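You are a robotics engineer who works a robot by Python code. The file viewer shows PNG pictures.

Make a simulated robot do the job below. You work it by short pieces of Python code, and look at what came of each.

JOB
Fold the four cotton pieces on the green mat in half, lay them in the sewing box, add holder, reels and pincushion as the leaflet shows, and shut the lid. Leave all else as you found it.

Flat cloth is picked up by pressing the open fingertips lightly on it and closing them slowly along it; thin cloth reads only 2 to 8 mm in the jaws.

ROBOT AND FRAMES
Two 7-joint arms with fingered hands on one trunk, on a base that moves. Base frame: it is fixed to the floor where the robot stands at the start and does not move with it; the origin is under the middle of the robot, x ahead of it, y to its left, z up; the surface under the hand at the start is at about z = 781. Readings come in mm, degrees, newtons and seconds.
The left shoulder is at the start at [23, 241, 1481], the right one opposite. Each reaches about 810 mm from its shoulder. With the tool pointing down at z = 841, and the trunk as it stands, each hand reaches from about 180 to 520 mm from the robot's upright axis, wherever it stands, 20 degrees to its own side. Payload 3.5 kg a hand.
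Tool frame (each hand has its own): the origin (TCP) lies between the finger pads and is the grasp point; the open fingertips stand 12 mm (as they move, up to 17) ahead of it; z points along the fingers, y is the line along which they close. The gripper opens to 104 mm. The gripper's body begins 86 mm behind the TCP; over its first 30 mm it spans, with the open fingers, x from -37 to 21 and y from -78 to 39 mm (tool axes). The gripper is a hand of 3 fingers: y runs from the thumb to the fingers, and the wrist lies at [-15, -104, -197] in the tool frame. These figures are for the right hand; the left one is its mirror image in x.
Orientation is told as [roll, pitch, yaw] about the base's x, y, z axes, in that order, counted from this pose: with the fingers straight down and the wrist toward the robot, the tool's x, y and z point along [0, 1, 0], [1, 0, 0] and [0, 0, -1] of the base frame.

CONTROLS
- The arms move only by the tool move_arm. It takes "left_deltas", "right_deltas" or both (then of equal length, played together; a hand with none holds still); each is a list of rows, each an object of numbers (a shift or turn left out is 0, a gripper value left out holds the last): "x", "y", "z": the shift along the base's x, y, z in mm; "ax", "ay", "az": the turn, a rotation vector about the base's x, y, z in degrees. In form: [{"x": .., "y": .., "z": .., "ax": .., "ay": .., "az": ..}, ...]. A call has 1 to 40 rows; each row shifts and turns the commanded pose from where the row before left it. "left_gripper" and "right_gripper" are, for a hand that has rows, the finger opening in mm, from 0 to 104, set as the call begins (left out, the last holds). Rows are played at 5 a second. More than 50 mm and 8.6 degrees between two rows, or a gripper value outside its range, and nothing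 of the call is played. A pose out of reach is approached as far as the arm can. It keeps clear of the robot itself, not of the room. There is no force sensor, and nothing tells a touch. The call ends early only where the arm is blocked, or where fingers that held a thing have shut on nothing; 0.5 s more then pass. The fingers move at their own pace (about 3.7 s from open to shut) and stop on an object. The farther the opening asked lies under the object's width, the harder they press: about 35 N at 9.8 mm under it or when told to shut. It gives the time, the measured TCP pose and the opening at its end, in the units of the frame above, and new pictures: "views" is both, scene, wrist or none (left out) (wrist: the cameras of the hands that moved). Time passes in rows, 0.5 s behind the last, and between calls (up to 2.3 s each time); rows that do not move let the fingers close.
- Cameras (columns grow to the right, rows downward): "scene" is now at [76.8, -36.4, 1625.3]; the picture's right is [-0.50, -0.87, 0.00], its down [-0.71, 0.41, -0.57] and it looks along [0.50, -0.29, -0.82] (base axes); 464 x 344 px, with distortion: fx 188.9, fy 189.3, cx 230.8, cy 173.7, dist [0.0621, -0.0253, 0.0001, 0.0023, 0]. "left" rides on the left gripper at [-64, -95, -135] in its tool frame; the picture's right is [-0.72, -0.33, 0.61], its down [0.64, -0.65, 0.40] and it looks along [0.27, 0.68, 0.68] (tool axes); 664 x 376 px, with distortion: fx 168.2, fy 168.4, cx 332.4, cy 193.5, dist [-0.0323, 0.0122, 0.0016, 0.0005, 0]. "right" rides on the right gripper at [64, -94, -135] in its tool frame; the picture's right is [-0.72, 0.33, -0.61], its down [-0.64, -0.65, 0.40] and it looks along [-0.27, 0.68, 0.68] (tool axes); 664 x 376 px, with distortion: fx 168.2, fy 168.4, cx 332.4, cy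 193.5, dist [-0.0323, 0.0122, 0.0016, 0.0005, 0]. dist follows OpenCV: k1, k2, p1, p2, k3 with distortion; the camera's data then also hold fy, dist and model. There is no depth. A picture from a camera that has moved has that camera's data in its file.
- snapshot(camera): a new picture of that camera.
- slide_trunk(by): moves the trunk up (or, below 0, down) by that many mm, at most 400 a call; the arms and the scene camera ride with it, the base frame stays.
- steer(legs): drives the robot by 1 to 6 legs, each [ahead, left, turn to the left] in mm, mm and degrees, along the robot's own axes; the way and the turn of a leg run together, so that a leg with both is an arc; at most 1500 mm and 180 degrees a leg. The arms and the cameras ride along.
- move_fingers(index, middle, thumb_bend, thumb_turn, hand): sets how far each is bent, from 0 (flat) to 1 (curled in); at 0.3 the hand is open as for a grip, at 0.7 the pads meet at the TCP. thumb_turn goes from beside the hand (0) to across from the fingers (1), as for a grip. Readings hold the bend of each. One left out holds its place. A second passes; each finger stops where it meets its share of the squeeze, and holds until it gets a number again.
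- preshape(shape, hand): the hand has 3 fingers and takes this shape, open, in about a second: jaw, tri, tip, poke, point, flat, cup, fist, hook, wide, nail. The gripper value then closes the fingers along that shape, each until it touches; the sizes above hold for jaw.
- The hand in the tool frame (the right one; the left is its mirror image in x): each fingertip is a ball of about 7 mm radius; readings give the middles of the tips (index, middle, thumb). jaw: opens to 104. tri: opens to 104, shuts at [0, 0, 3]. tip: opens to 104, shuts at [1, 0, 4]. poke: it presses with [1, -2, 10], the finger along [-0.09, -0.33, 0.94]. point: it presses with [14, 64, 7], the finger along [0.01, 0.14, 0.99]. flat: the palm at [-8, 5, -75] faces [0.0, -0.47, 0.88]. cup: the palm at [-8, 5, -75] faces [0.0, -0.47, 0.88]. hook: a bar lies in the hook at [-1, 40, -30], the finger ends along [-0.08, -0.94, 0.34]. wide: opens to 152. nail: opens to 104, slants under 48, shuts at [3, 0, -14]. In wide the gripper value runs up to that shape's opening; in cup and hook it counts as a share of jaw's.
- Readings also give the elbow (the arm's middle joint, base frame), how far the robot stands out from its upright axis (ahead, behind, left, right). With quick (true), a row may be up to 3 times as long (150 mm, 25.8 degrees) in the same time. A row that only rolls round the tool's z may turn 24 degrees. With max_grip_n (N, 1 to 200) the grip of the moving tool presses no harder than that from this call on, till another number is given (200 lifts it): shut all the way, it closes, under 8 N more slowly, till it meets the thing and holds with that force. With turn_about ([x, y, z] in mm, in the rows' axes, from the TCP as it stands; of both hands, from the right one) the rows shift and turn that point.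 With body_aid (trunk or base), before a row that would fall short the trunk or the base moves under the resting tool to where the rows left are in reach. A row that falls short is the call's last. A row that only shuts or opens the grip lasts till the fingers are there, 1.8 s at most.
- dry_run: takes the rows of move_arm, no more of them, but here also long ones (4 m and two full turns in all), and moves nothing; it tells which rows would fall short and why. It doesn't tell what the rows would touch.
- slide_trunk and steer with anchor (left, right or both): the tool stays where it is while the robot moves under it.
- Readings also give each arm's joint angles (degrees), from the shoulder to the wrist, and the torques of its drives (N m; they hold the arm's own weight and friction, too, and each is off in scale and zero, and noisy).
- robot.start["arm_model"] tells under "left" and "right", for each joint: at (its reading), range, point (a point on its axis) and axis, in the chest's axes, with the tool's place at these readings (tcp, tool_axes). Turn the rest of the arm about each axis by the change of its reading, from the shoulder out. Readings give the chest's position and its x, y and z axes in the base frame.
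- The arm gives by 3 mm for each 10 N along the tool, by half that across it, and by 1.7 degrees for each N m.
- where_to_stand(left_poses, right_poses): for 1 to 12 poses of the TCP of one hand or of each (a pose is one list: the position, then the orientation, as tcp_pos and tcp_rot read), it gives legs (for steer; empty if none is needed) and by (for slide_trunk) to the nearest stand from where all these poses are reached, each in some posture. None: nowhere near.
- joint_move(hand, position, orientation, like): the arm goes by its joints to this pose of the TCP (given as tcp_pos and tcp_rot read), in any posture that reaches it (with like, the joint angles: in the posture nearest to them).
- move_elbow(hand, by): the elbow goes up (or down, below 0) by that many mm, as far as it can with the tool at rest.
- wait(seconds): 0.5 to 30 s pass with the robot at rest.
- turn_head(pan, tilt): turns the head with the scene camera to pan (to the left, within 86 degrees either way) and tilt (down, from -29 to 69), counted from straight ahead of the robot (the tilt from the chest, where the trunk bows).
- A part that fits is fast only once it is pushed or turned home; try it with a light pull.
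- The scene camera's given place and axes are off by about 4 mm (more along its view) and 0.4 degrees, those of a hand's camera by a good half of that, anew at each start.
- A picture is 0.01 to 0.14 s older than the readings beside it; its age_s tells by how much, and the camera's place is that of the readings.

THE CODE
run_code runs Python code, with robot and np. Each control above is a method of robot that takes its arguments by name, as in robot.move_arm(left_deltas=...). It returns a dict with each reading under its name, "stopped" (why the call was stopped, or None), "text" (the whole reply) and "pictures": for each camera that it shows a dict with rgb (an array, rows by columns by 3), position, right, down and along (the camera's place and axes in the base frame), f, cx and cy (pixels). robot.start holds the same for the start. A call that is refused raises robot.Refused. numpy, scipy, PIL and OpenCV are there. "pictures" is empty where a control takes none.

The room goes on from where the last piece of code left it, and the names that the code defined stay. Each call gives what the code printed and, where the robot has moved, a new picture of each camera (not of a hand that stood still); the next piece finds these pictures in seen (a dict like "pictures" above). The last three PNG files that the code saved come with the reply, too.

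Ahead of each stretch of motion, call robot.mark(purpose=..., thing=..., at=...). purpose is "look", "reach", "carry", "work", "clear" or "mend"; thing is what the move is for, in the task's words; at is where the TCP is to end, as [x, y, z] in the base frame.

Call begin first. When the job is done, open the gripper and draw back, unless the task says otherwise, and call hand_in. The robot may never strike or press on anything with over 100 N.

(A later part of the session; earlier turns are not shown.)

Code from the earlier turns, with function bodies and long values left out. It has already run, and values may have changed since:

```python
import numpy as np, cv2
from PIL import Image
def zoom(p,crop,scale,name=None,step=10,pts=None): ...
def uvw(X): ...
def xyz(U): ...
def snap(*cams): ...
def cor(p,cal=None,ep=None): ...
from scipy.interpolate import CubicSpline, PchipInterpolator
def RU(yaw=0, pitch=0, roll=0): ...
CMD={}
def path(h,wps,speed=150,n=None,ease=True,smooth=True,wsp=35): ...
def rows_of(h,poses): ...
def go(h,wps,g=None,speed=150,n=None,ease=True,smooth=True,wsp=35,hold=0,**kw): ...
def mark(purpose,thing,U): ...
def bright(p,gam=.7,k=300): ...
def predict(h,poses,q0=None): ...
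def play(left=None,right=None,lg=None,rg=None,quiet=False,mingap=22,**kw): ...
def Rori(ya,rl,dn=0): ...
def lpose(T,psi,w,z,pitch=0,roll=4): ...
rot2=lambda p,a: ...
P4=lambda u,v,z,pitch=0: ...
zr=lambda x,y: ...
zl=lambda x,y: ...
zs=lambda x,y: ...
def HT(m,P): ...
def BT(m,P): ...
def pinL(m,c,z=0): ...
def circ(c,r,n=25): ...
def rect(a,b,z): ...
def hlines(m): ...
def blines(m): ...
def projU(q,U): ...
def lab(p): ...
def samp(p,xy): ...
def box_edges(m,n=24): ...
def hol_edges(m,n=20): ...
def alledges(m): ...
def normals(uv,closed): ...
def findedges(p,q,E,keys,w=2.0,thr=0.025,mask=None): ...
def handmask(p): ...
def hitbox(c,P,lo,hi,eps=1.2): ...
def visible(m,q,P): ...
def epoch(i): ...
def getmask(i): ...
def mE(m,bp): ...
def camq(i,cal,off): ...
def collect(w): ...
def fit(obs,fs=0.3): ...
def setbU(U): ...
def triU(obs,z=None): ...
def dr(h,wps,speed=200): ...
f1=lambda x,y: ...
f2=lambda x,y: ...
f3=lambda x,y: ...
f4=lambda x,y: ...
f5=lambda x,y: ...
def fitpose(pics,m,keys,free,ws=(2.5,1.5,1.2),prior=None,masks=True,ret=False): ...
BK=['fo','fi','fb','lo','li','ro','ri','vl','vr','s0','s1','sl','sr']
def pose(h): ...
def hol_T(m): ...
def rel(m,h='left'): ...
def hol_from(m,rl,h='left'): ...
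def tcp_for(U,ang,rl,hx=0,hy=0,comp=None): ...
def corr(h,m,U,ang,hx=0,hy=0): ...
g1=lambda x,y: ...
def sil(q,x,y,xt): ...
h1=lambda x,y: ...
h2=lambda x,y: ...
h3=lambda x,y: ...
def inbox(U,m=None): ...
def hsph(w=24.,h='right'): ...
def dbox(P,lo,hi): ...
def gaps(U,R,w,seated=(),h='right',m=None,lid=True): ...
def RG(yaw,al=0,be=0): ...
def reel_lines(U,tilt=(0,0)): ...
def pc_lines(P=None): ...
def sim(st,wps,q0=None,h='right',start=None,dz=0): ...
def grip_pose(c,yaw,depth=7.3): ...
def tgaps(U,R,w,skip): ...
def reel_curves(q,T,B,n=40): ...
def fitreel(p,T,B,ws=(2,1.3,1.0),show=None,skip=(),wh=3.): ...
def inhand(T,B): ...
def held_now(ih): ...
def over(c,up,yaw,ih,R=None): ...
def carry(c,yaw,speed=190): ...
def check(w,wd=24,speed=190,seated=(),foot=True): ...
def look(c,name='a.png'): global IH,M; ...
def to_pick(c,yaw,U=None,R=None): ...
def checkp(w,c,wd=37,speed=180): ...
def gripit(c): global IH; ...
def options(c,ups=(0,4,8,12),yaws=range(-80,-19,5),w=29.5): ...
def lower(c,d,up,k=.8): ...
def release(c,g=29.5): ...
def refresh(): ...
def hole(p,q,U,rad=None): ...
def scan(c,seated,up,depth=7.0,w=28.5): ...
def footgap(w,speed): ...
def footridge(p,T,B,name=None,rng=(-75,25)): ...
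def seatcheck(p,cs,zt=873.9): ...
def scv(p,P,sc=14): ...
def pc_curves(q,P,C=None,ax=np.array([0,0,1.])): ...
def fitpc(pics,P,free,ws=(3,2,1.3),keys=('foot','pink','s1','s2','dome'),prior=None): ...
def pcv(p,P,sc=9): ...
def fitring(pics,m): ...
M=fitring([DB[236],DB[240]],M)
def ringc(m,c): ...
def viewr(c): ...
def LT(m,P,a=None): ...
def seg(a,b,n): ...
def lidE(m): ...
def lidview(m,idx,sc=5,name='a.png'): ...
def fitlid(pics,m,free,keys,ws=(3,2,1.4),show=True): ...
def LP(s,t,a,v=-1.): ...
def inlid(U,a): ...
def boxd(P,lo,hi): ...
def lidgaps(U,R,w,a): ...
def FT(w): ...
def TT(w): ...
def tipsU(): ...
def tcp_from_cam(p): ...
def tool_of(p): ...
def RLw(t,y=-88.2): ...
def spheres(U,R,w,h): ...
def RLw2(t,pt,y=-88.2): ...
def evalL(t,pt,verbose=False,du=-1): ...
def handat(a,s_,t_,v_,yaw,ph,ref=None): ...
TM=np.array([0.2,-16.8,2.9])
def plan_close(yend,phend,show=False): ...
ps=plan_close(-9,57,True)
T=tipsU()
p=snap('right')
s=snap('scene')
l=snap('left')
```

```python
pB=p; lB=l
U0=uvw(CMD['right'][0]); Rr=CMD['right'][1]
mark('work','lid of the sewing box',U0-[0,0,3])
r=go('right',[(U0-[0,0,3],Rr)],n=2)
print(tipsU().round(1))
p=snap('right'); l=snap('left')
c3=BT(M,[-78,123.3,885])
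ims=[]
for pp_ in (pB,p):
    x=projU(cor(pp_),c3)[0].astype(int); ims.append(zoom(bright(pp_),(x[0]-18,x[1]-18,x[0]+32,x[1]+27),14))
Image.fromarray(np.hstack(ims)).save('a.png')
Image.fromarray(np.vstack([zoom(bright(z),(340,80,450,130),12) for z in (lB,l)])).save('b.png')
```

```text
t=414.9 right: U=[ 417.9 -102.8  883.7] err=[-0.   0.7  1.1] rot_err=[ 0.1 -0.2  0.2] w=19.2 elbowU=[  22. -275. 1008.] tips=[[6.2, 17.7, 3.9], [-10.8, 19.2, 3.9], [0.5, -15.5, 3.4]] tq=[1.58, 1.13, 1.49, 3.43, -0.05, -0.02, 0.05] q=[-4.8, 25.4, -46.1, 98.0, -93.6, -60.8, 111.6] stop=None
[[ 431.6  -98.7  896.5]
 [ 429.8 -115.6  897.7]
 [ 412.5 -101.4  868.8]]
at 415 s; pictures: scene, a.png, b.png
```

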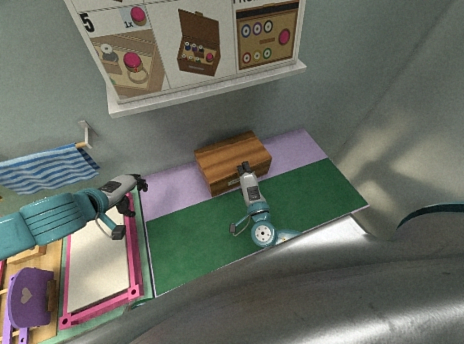

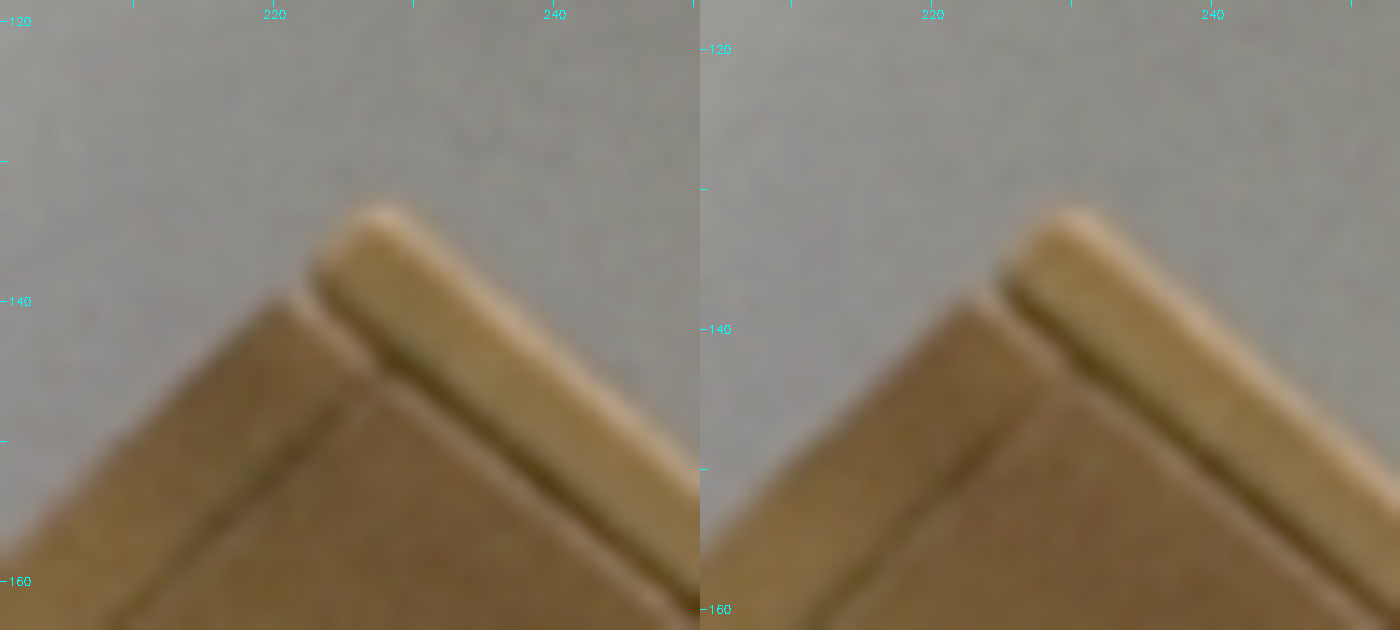

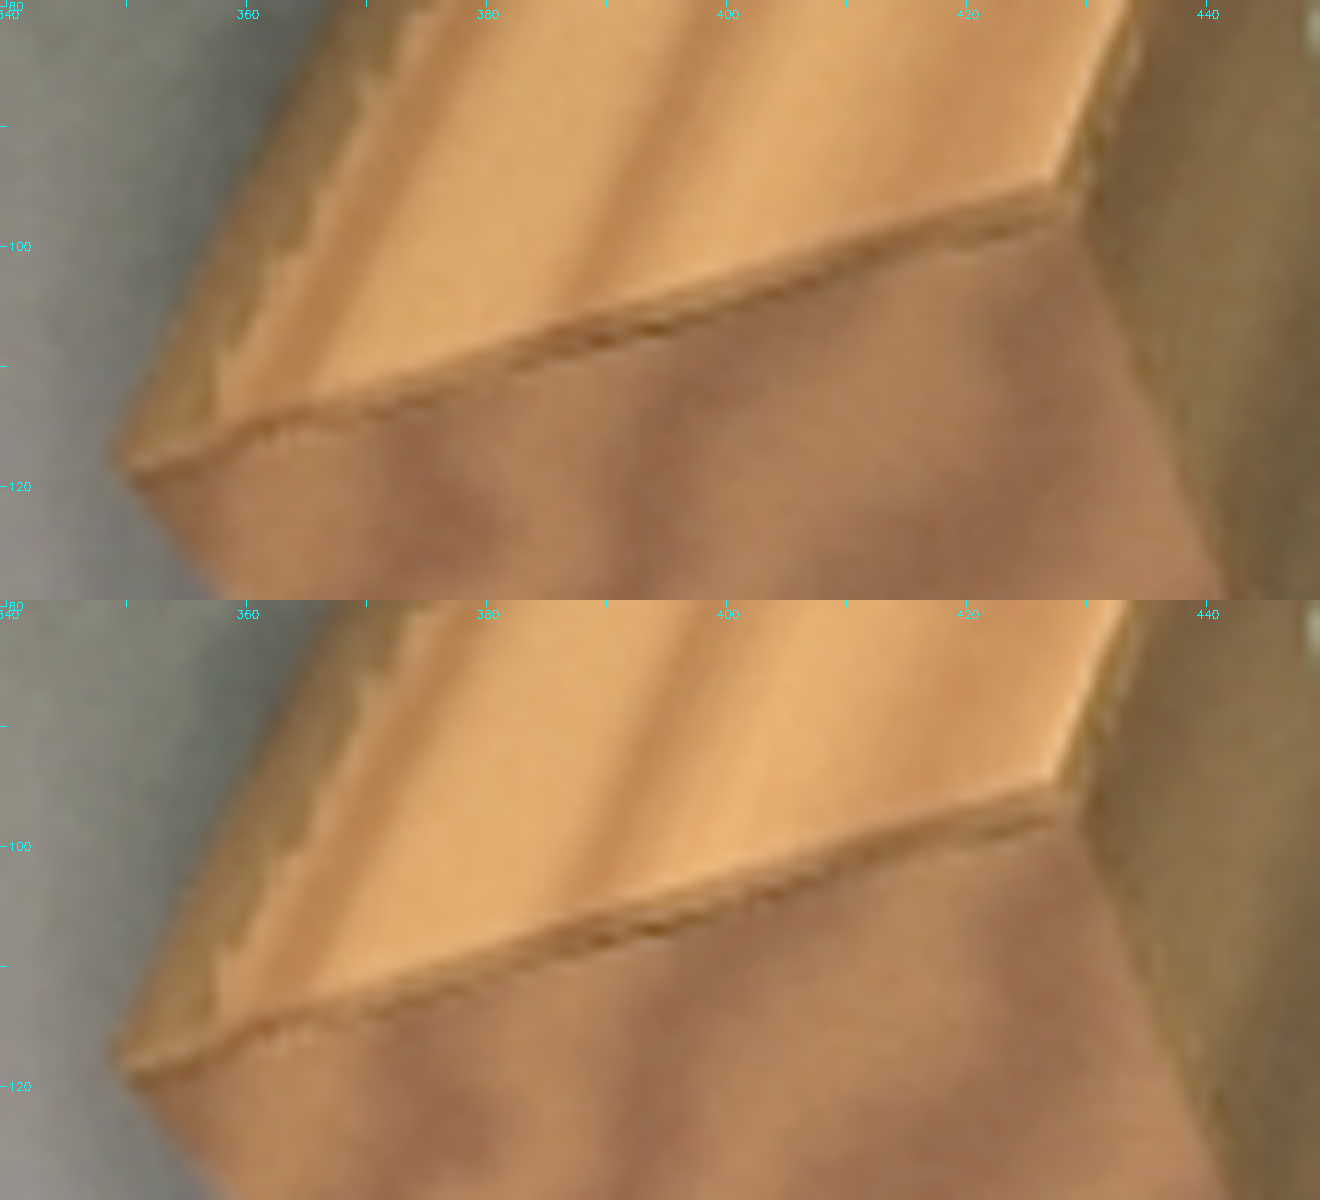

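```python
U0=uvw(CMD['right'][0])
w=[(U0+[-3,0,4],Rr),(U0+[-28,0,6],RU(-11,51)),([360,-100,905],RU(-18,35)),([340,-95,925],RU(-25,18))]
ps=path('right',w,110,None,True,True,28); o=predict('right',ps)
for k,((P,R),z) in enumerate(zip(ps,o)):
    wd=min(60,19+5.6*(k+.5)); g=lidgaps(uvw(P),R,wd,0); g0=lidgaps(uvw(P),R,19,0)
    print(uvw(P).round(),{k_:(round(float(v)),round(float(g0[k_]))) for k_,v in g.items() if k_ in('fing','thumb','box','table')},'post',round(z[0]),z[1].round(),z[2].round())
print([l_ for l_ in robot.dry_run(right_deltas=rows_of('right',ps))['text'].split('\n') if 'fingertips' not in l_])
```

```text
[ 415. -104.  887.] {'fing': (2, 1), 'thumb': (9, 7), 'box': (8, 7), 'table': (75, 75)} post 76 [  19. -277. 1009.] [ -5.  26. -46.  99. -93. -61. 110.]
[ 398. -104.  888.] {'fing': (5, 2), 'thumb': (18, 14), 'box': (13, 11), 'table': (77, 81)} post 74 [   4. -279. 1012.] [ -9.  26. -45. 105. -89. -61. 105.]
[ 382. -103.  890.] {'fing': (9, 6), 'thumb': (34, 28), 'box': (23, 23), 'table': (79, 84)} post 77 [ -11. -276. 1013.] [-12.  25. -43. 110. -82. -61.  97.]
[ 372. -102.  895.] {'fing': (16, 15), 'thumb': (45, 37), 'box': (31, 33), 'table': (83, 90)} post 83 [ -20. -270. 1013.] [-14.  24. -42. 116. -76. -63.  89.]
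[ 364. -101.  901.] {'fing': (24, 24), 'thumb': (55, 46), 'box': (39, 42), 'table': (89, 97)} post 91 [ -25. -262. 1011.] [-14.  22. -41. 120. -69. -65.  81.]
[357. -99. 907.] {'fing': (30, 32), 'thumb': (66, 54), 'box': (45, 49), 'table': (95, 104)} post 101 [ -27. -252. 1008.] [-15.  20. -40. 124. -63. -69.  74.]
[351. -98. 913.] {'fing': (36, 39), 'thumb': (76, 62), 'box': (51, 57), 'table': (102, 111)} post 112 [ -27. -241. 1005.] [-14.  18. -39. 128. -57. -74.  67.]
[345. -96. 919.] {'fing': (41, 46), 'thumb': (86, 70), 'box': (56, 64), 'table': (110, 118)} post 126 [ -23. -227. 1001.] [-13.  15. -38. 131. -52. -79.  62.]
[341. -95. 923.] {'fing': (44, 51), 'thumb': (91, 76), 'box': (60, 69), 'table': (117, 124)} post 137 [ -18. -216.  997.] [-12.  13. -37. 133. -49. -83.  58.]
[340. -95. 925.] {'fing': (46, 53), 'thumb': (93, 77), 'box': (61, 70), 'table': (119, 126)} post 141 [ -16. -212.  996.] [-12.  12. -36. 133. -48. -85.  57.]
['every row is in reach']
at 415 s; pictures: scene
```

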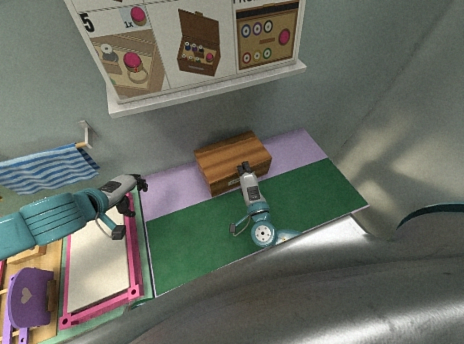

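```python
w=[(U0+[-3,0,4],Rr),(U0+[-28,0,6],RU(-11,51)),([355,-104,905],RU(-15,36)),([318,-105,935],RU(-19,20))]
ps=path('right',w,110,None,True,True,28); o=predict('right',ps)
print([(round(z[0]),z[1].round().tolist()) for z in o],o[-1][2].round())
t=[l_ for l_ in robot.dry_run(right_deltas=rows_of('right',ps))['text'].split('\n') if 'fingertips' not in l_]; print(t)
if min(z[0] for z in o)>60 and t==['every row is in reach']:
    mark('clear','lid of the sewing box',uvw(ps[-1][0]))
    r=play(right=ps,rg=60)
    p=snap('right'); s=snap('scene'); l=snap('left')
    mb=fitpose([l,s],M,BK,['bu','bv','ba'])
    Image.fromarray(cv2.resize(s['rgb'],None,fx=3,fy=3,interpolation=cv2.INTER_CUBIC)).save('a.png')
    Image.fromarray(zoom(bright(l),(320,0,520,170),6)).save('b.png')
    Image.fromarray(cv2.resize(bright(p)['rgb'],None,fx=2,fy=2,interpolation=cv2.INTER_CUBIC)).save('c.png')
```

```text
[(76, [18.0, -277.0, 1009.0]), (74, [2.0, -279.0, 1012.0]), (74, [-13.0, -279.0, 1015.0]), (76, [-23.0, -277.0, 1016.0]), (78, [-30.0, -275.0, 1017.0]), (82, [-34.0, -271.0, 1017.0]), (87, [-36.0, -266.0, 1015.0]), (94, [-36.0, -259.0, 1012.0]), (98, [-35.0, -255.0, 1011.0])] [-16.  21. -38. 140. -47. -82.  58.]
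['every row is in reach']
t=417.2 right: U=[ 317.9 -104.7  934.9] err=[-0.1  0.3 -0.1] rot_err=[0.1 0.1 0.4] w=57.9 elbowU=[ -35. -257. 1011.] tips=[[6.6, 37.0, 4.3], [-10.3, 36.5, 4.1], [0.6, -38.7, 2.8]] tq=[0.95, -0.03, 1.14, 5.08, -0.58, 0.35, 0.02] q=[-16.5, 20.8, -38.0, 139.9, -46.6, -81.5, 58.0] stop=None
{'bu': 502.34, 'bv': -101.64, 'ba': 5.5} [(132, 0.29), (119, 0.28)]
at 417 s; pictures: scene, right, a.png, b.png, c.png
```

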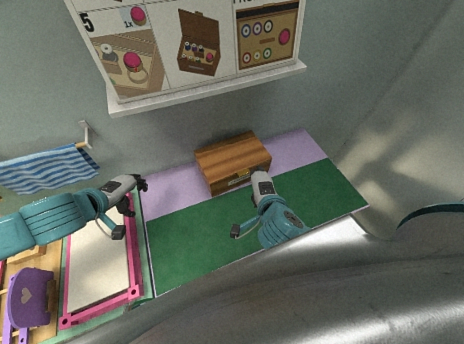

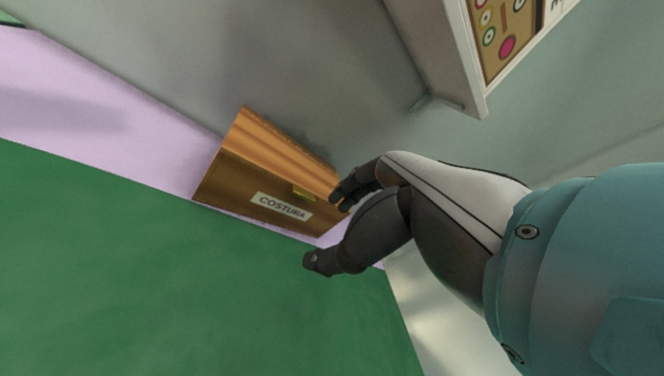

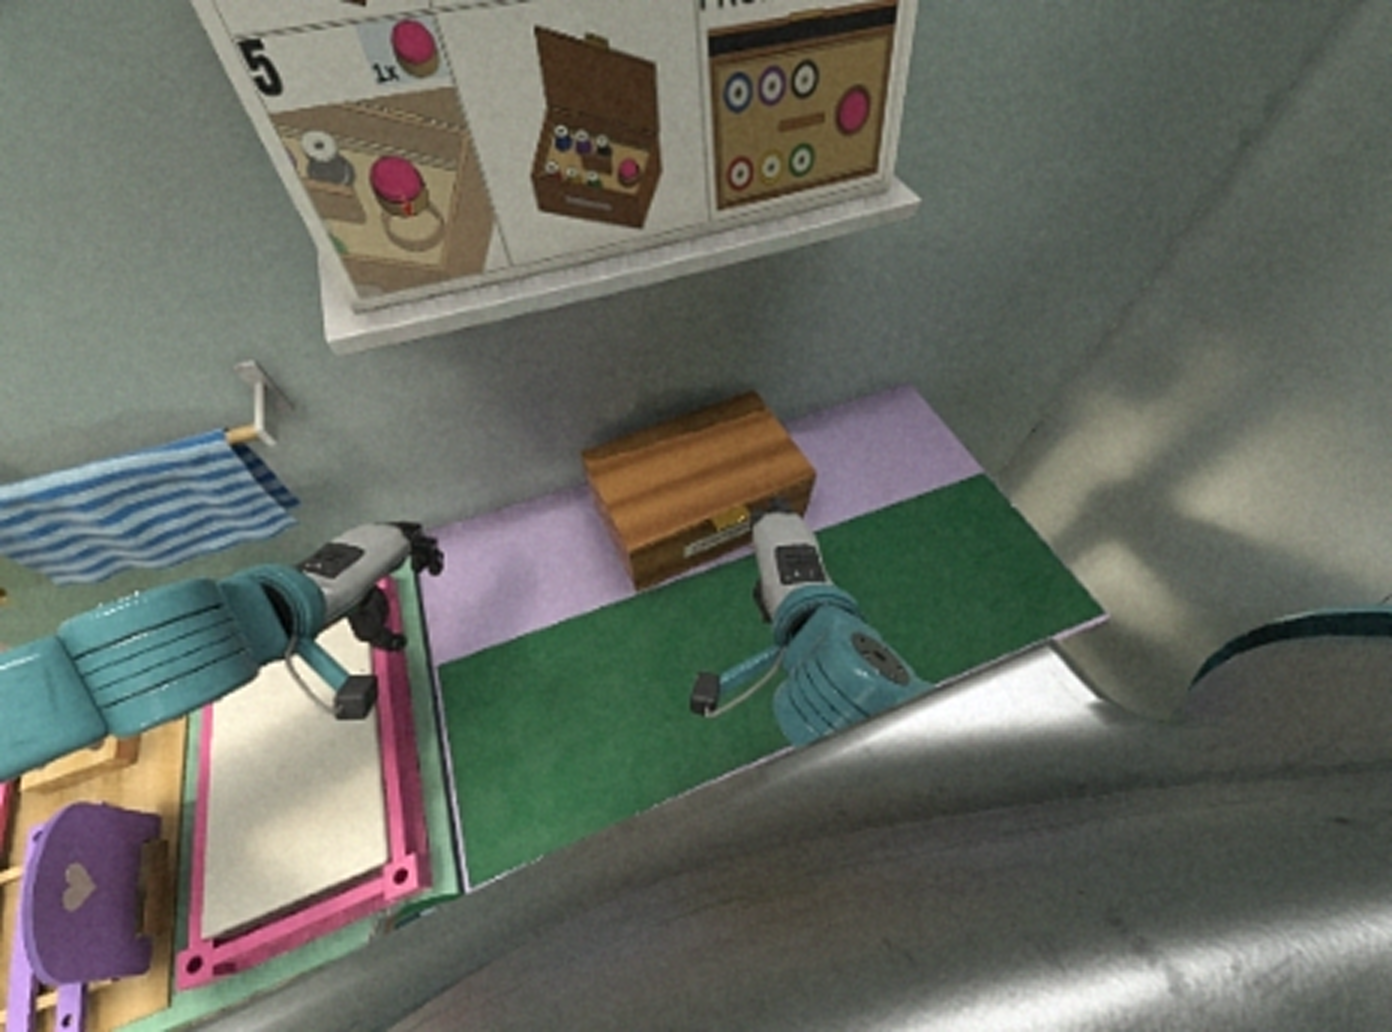

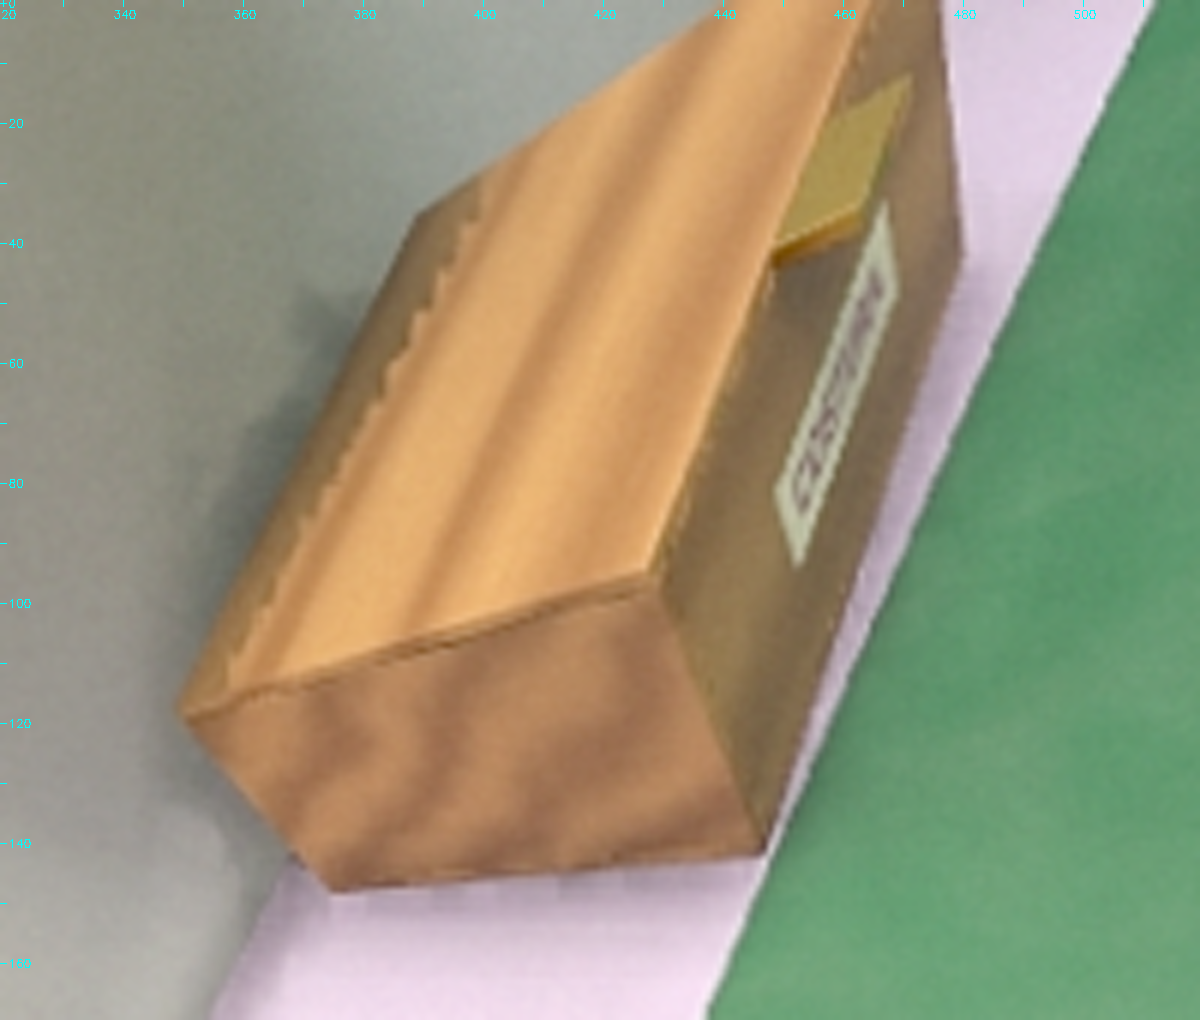

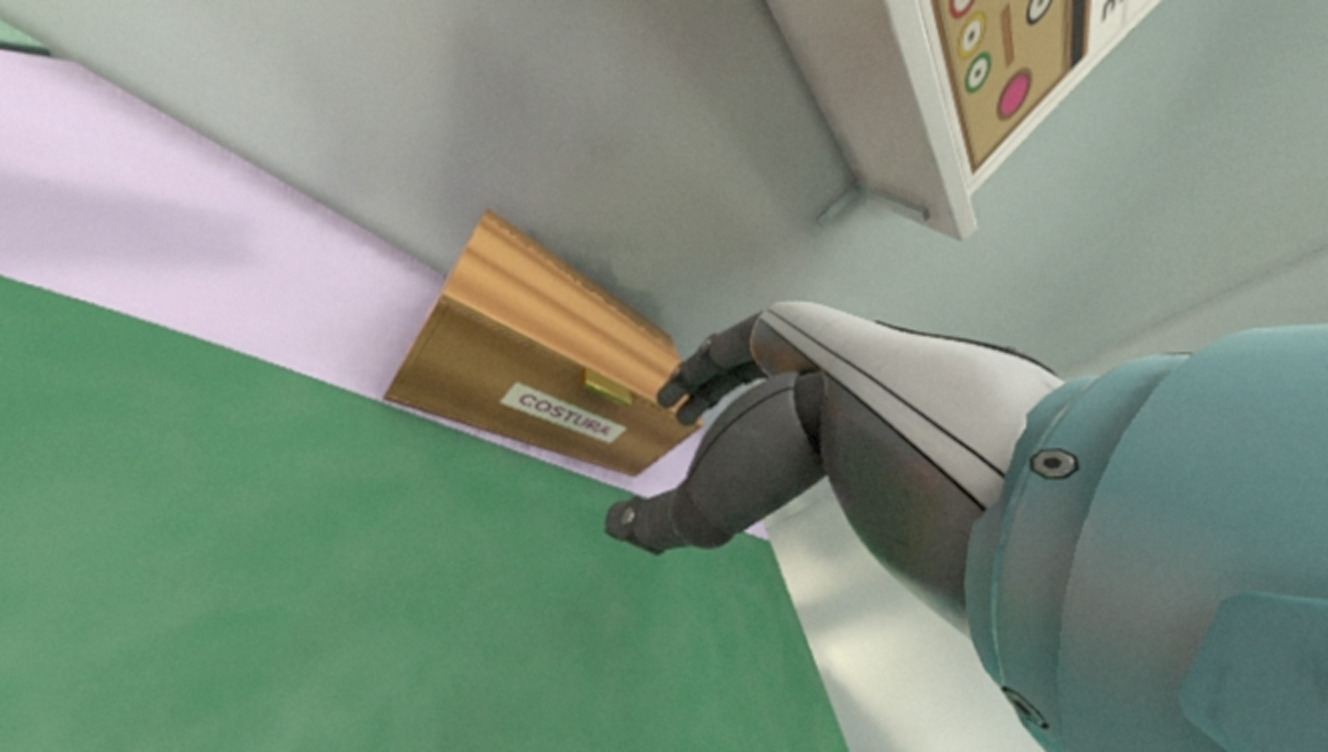

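Request:
hand_in()

```text
Handed in.
```

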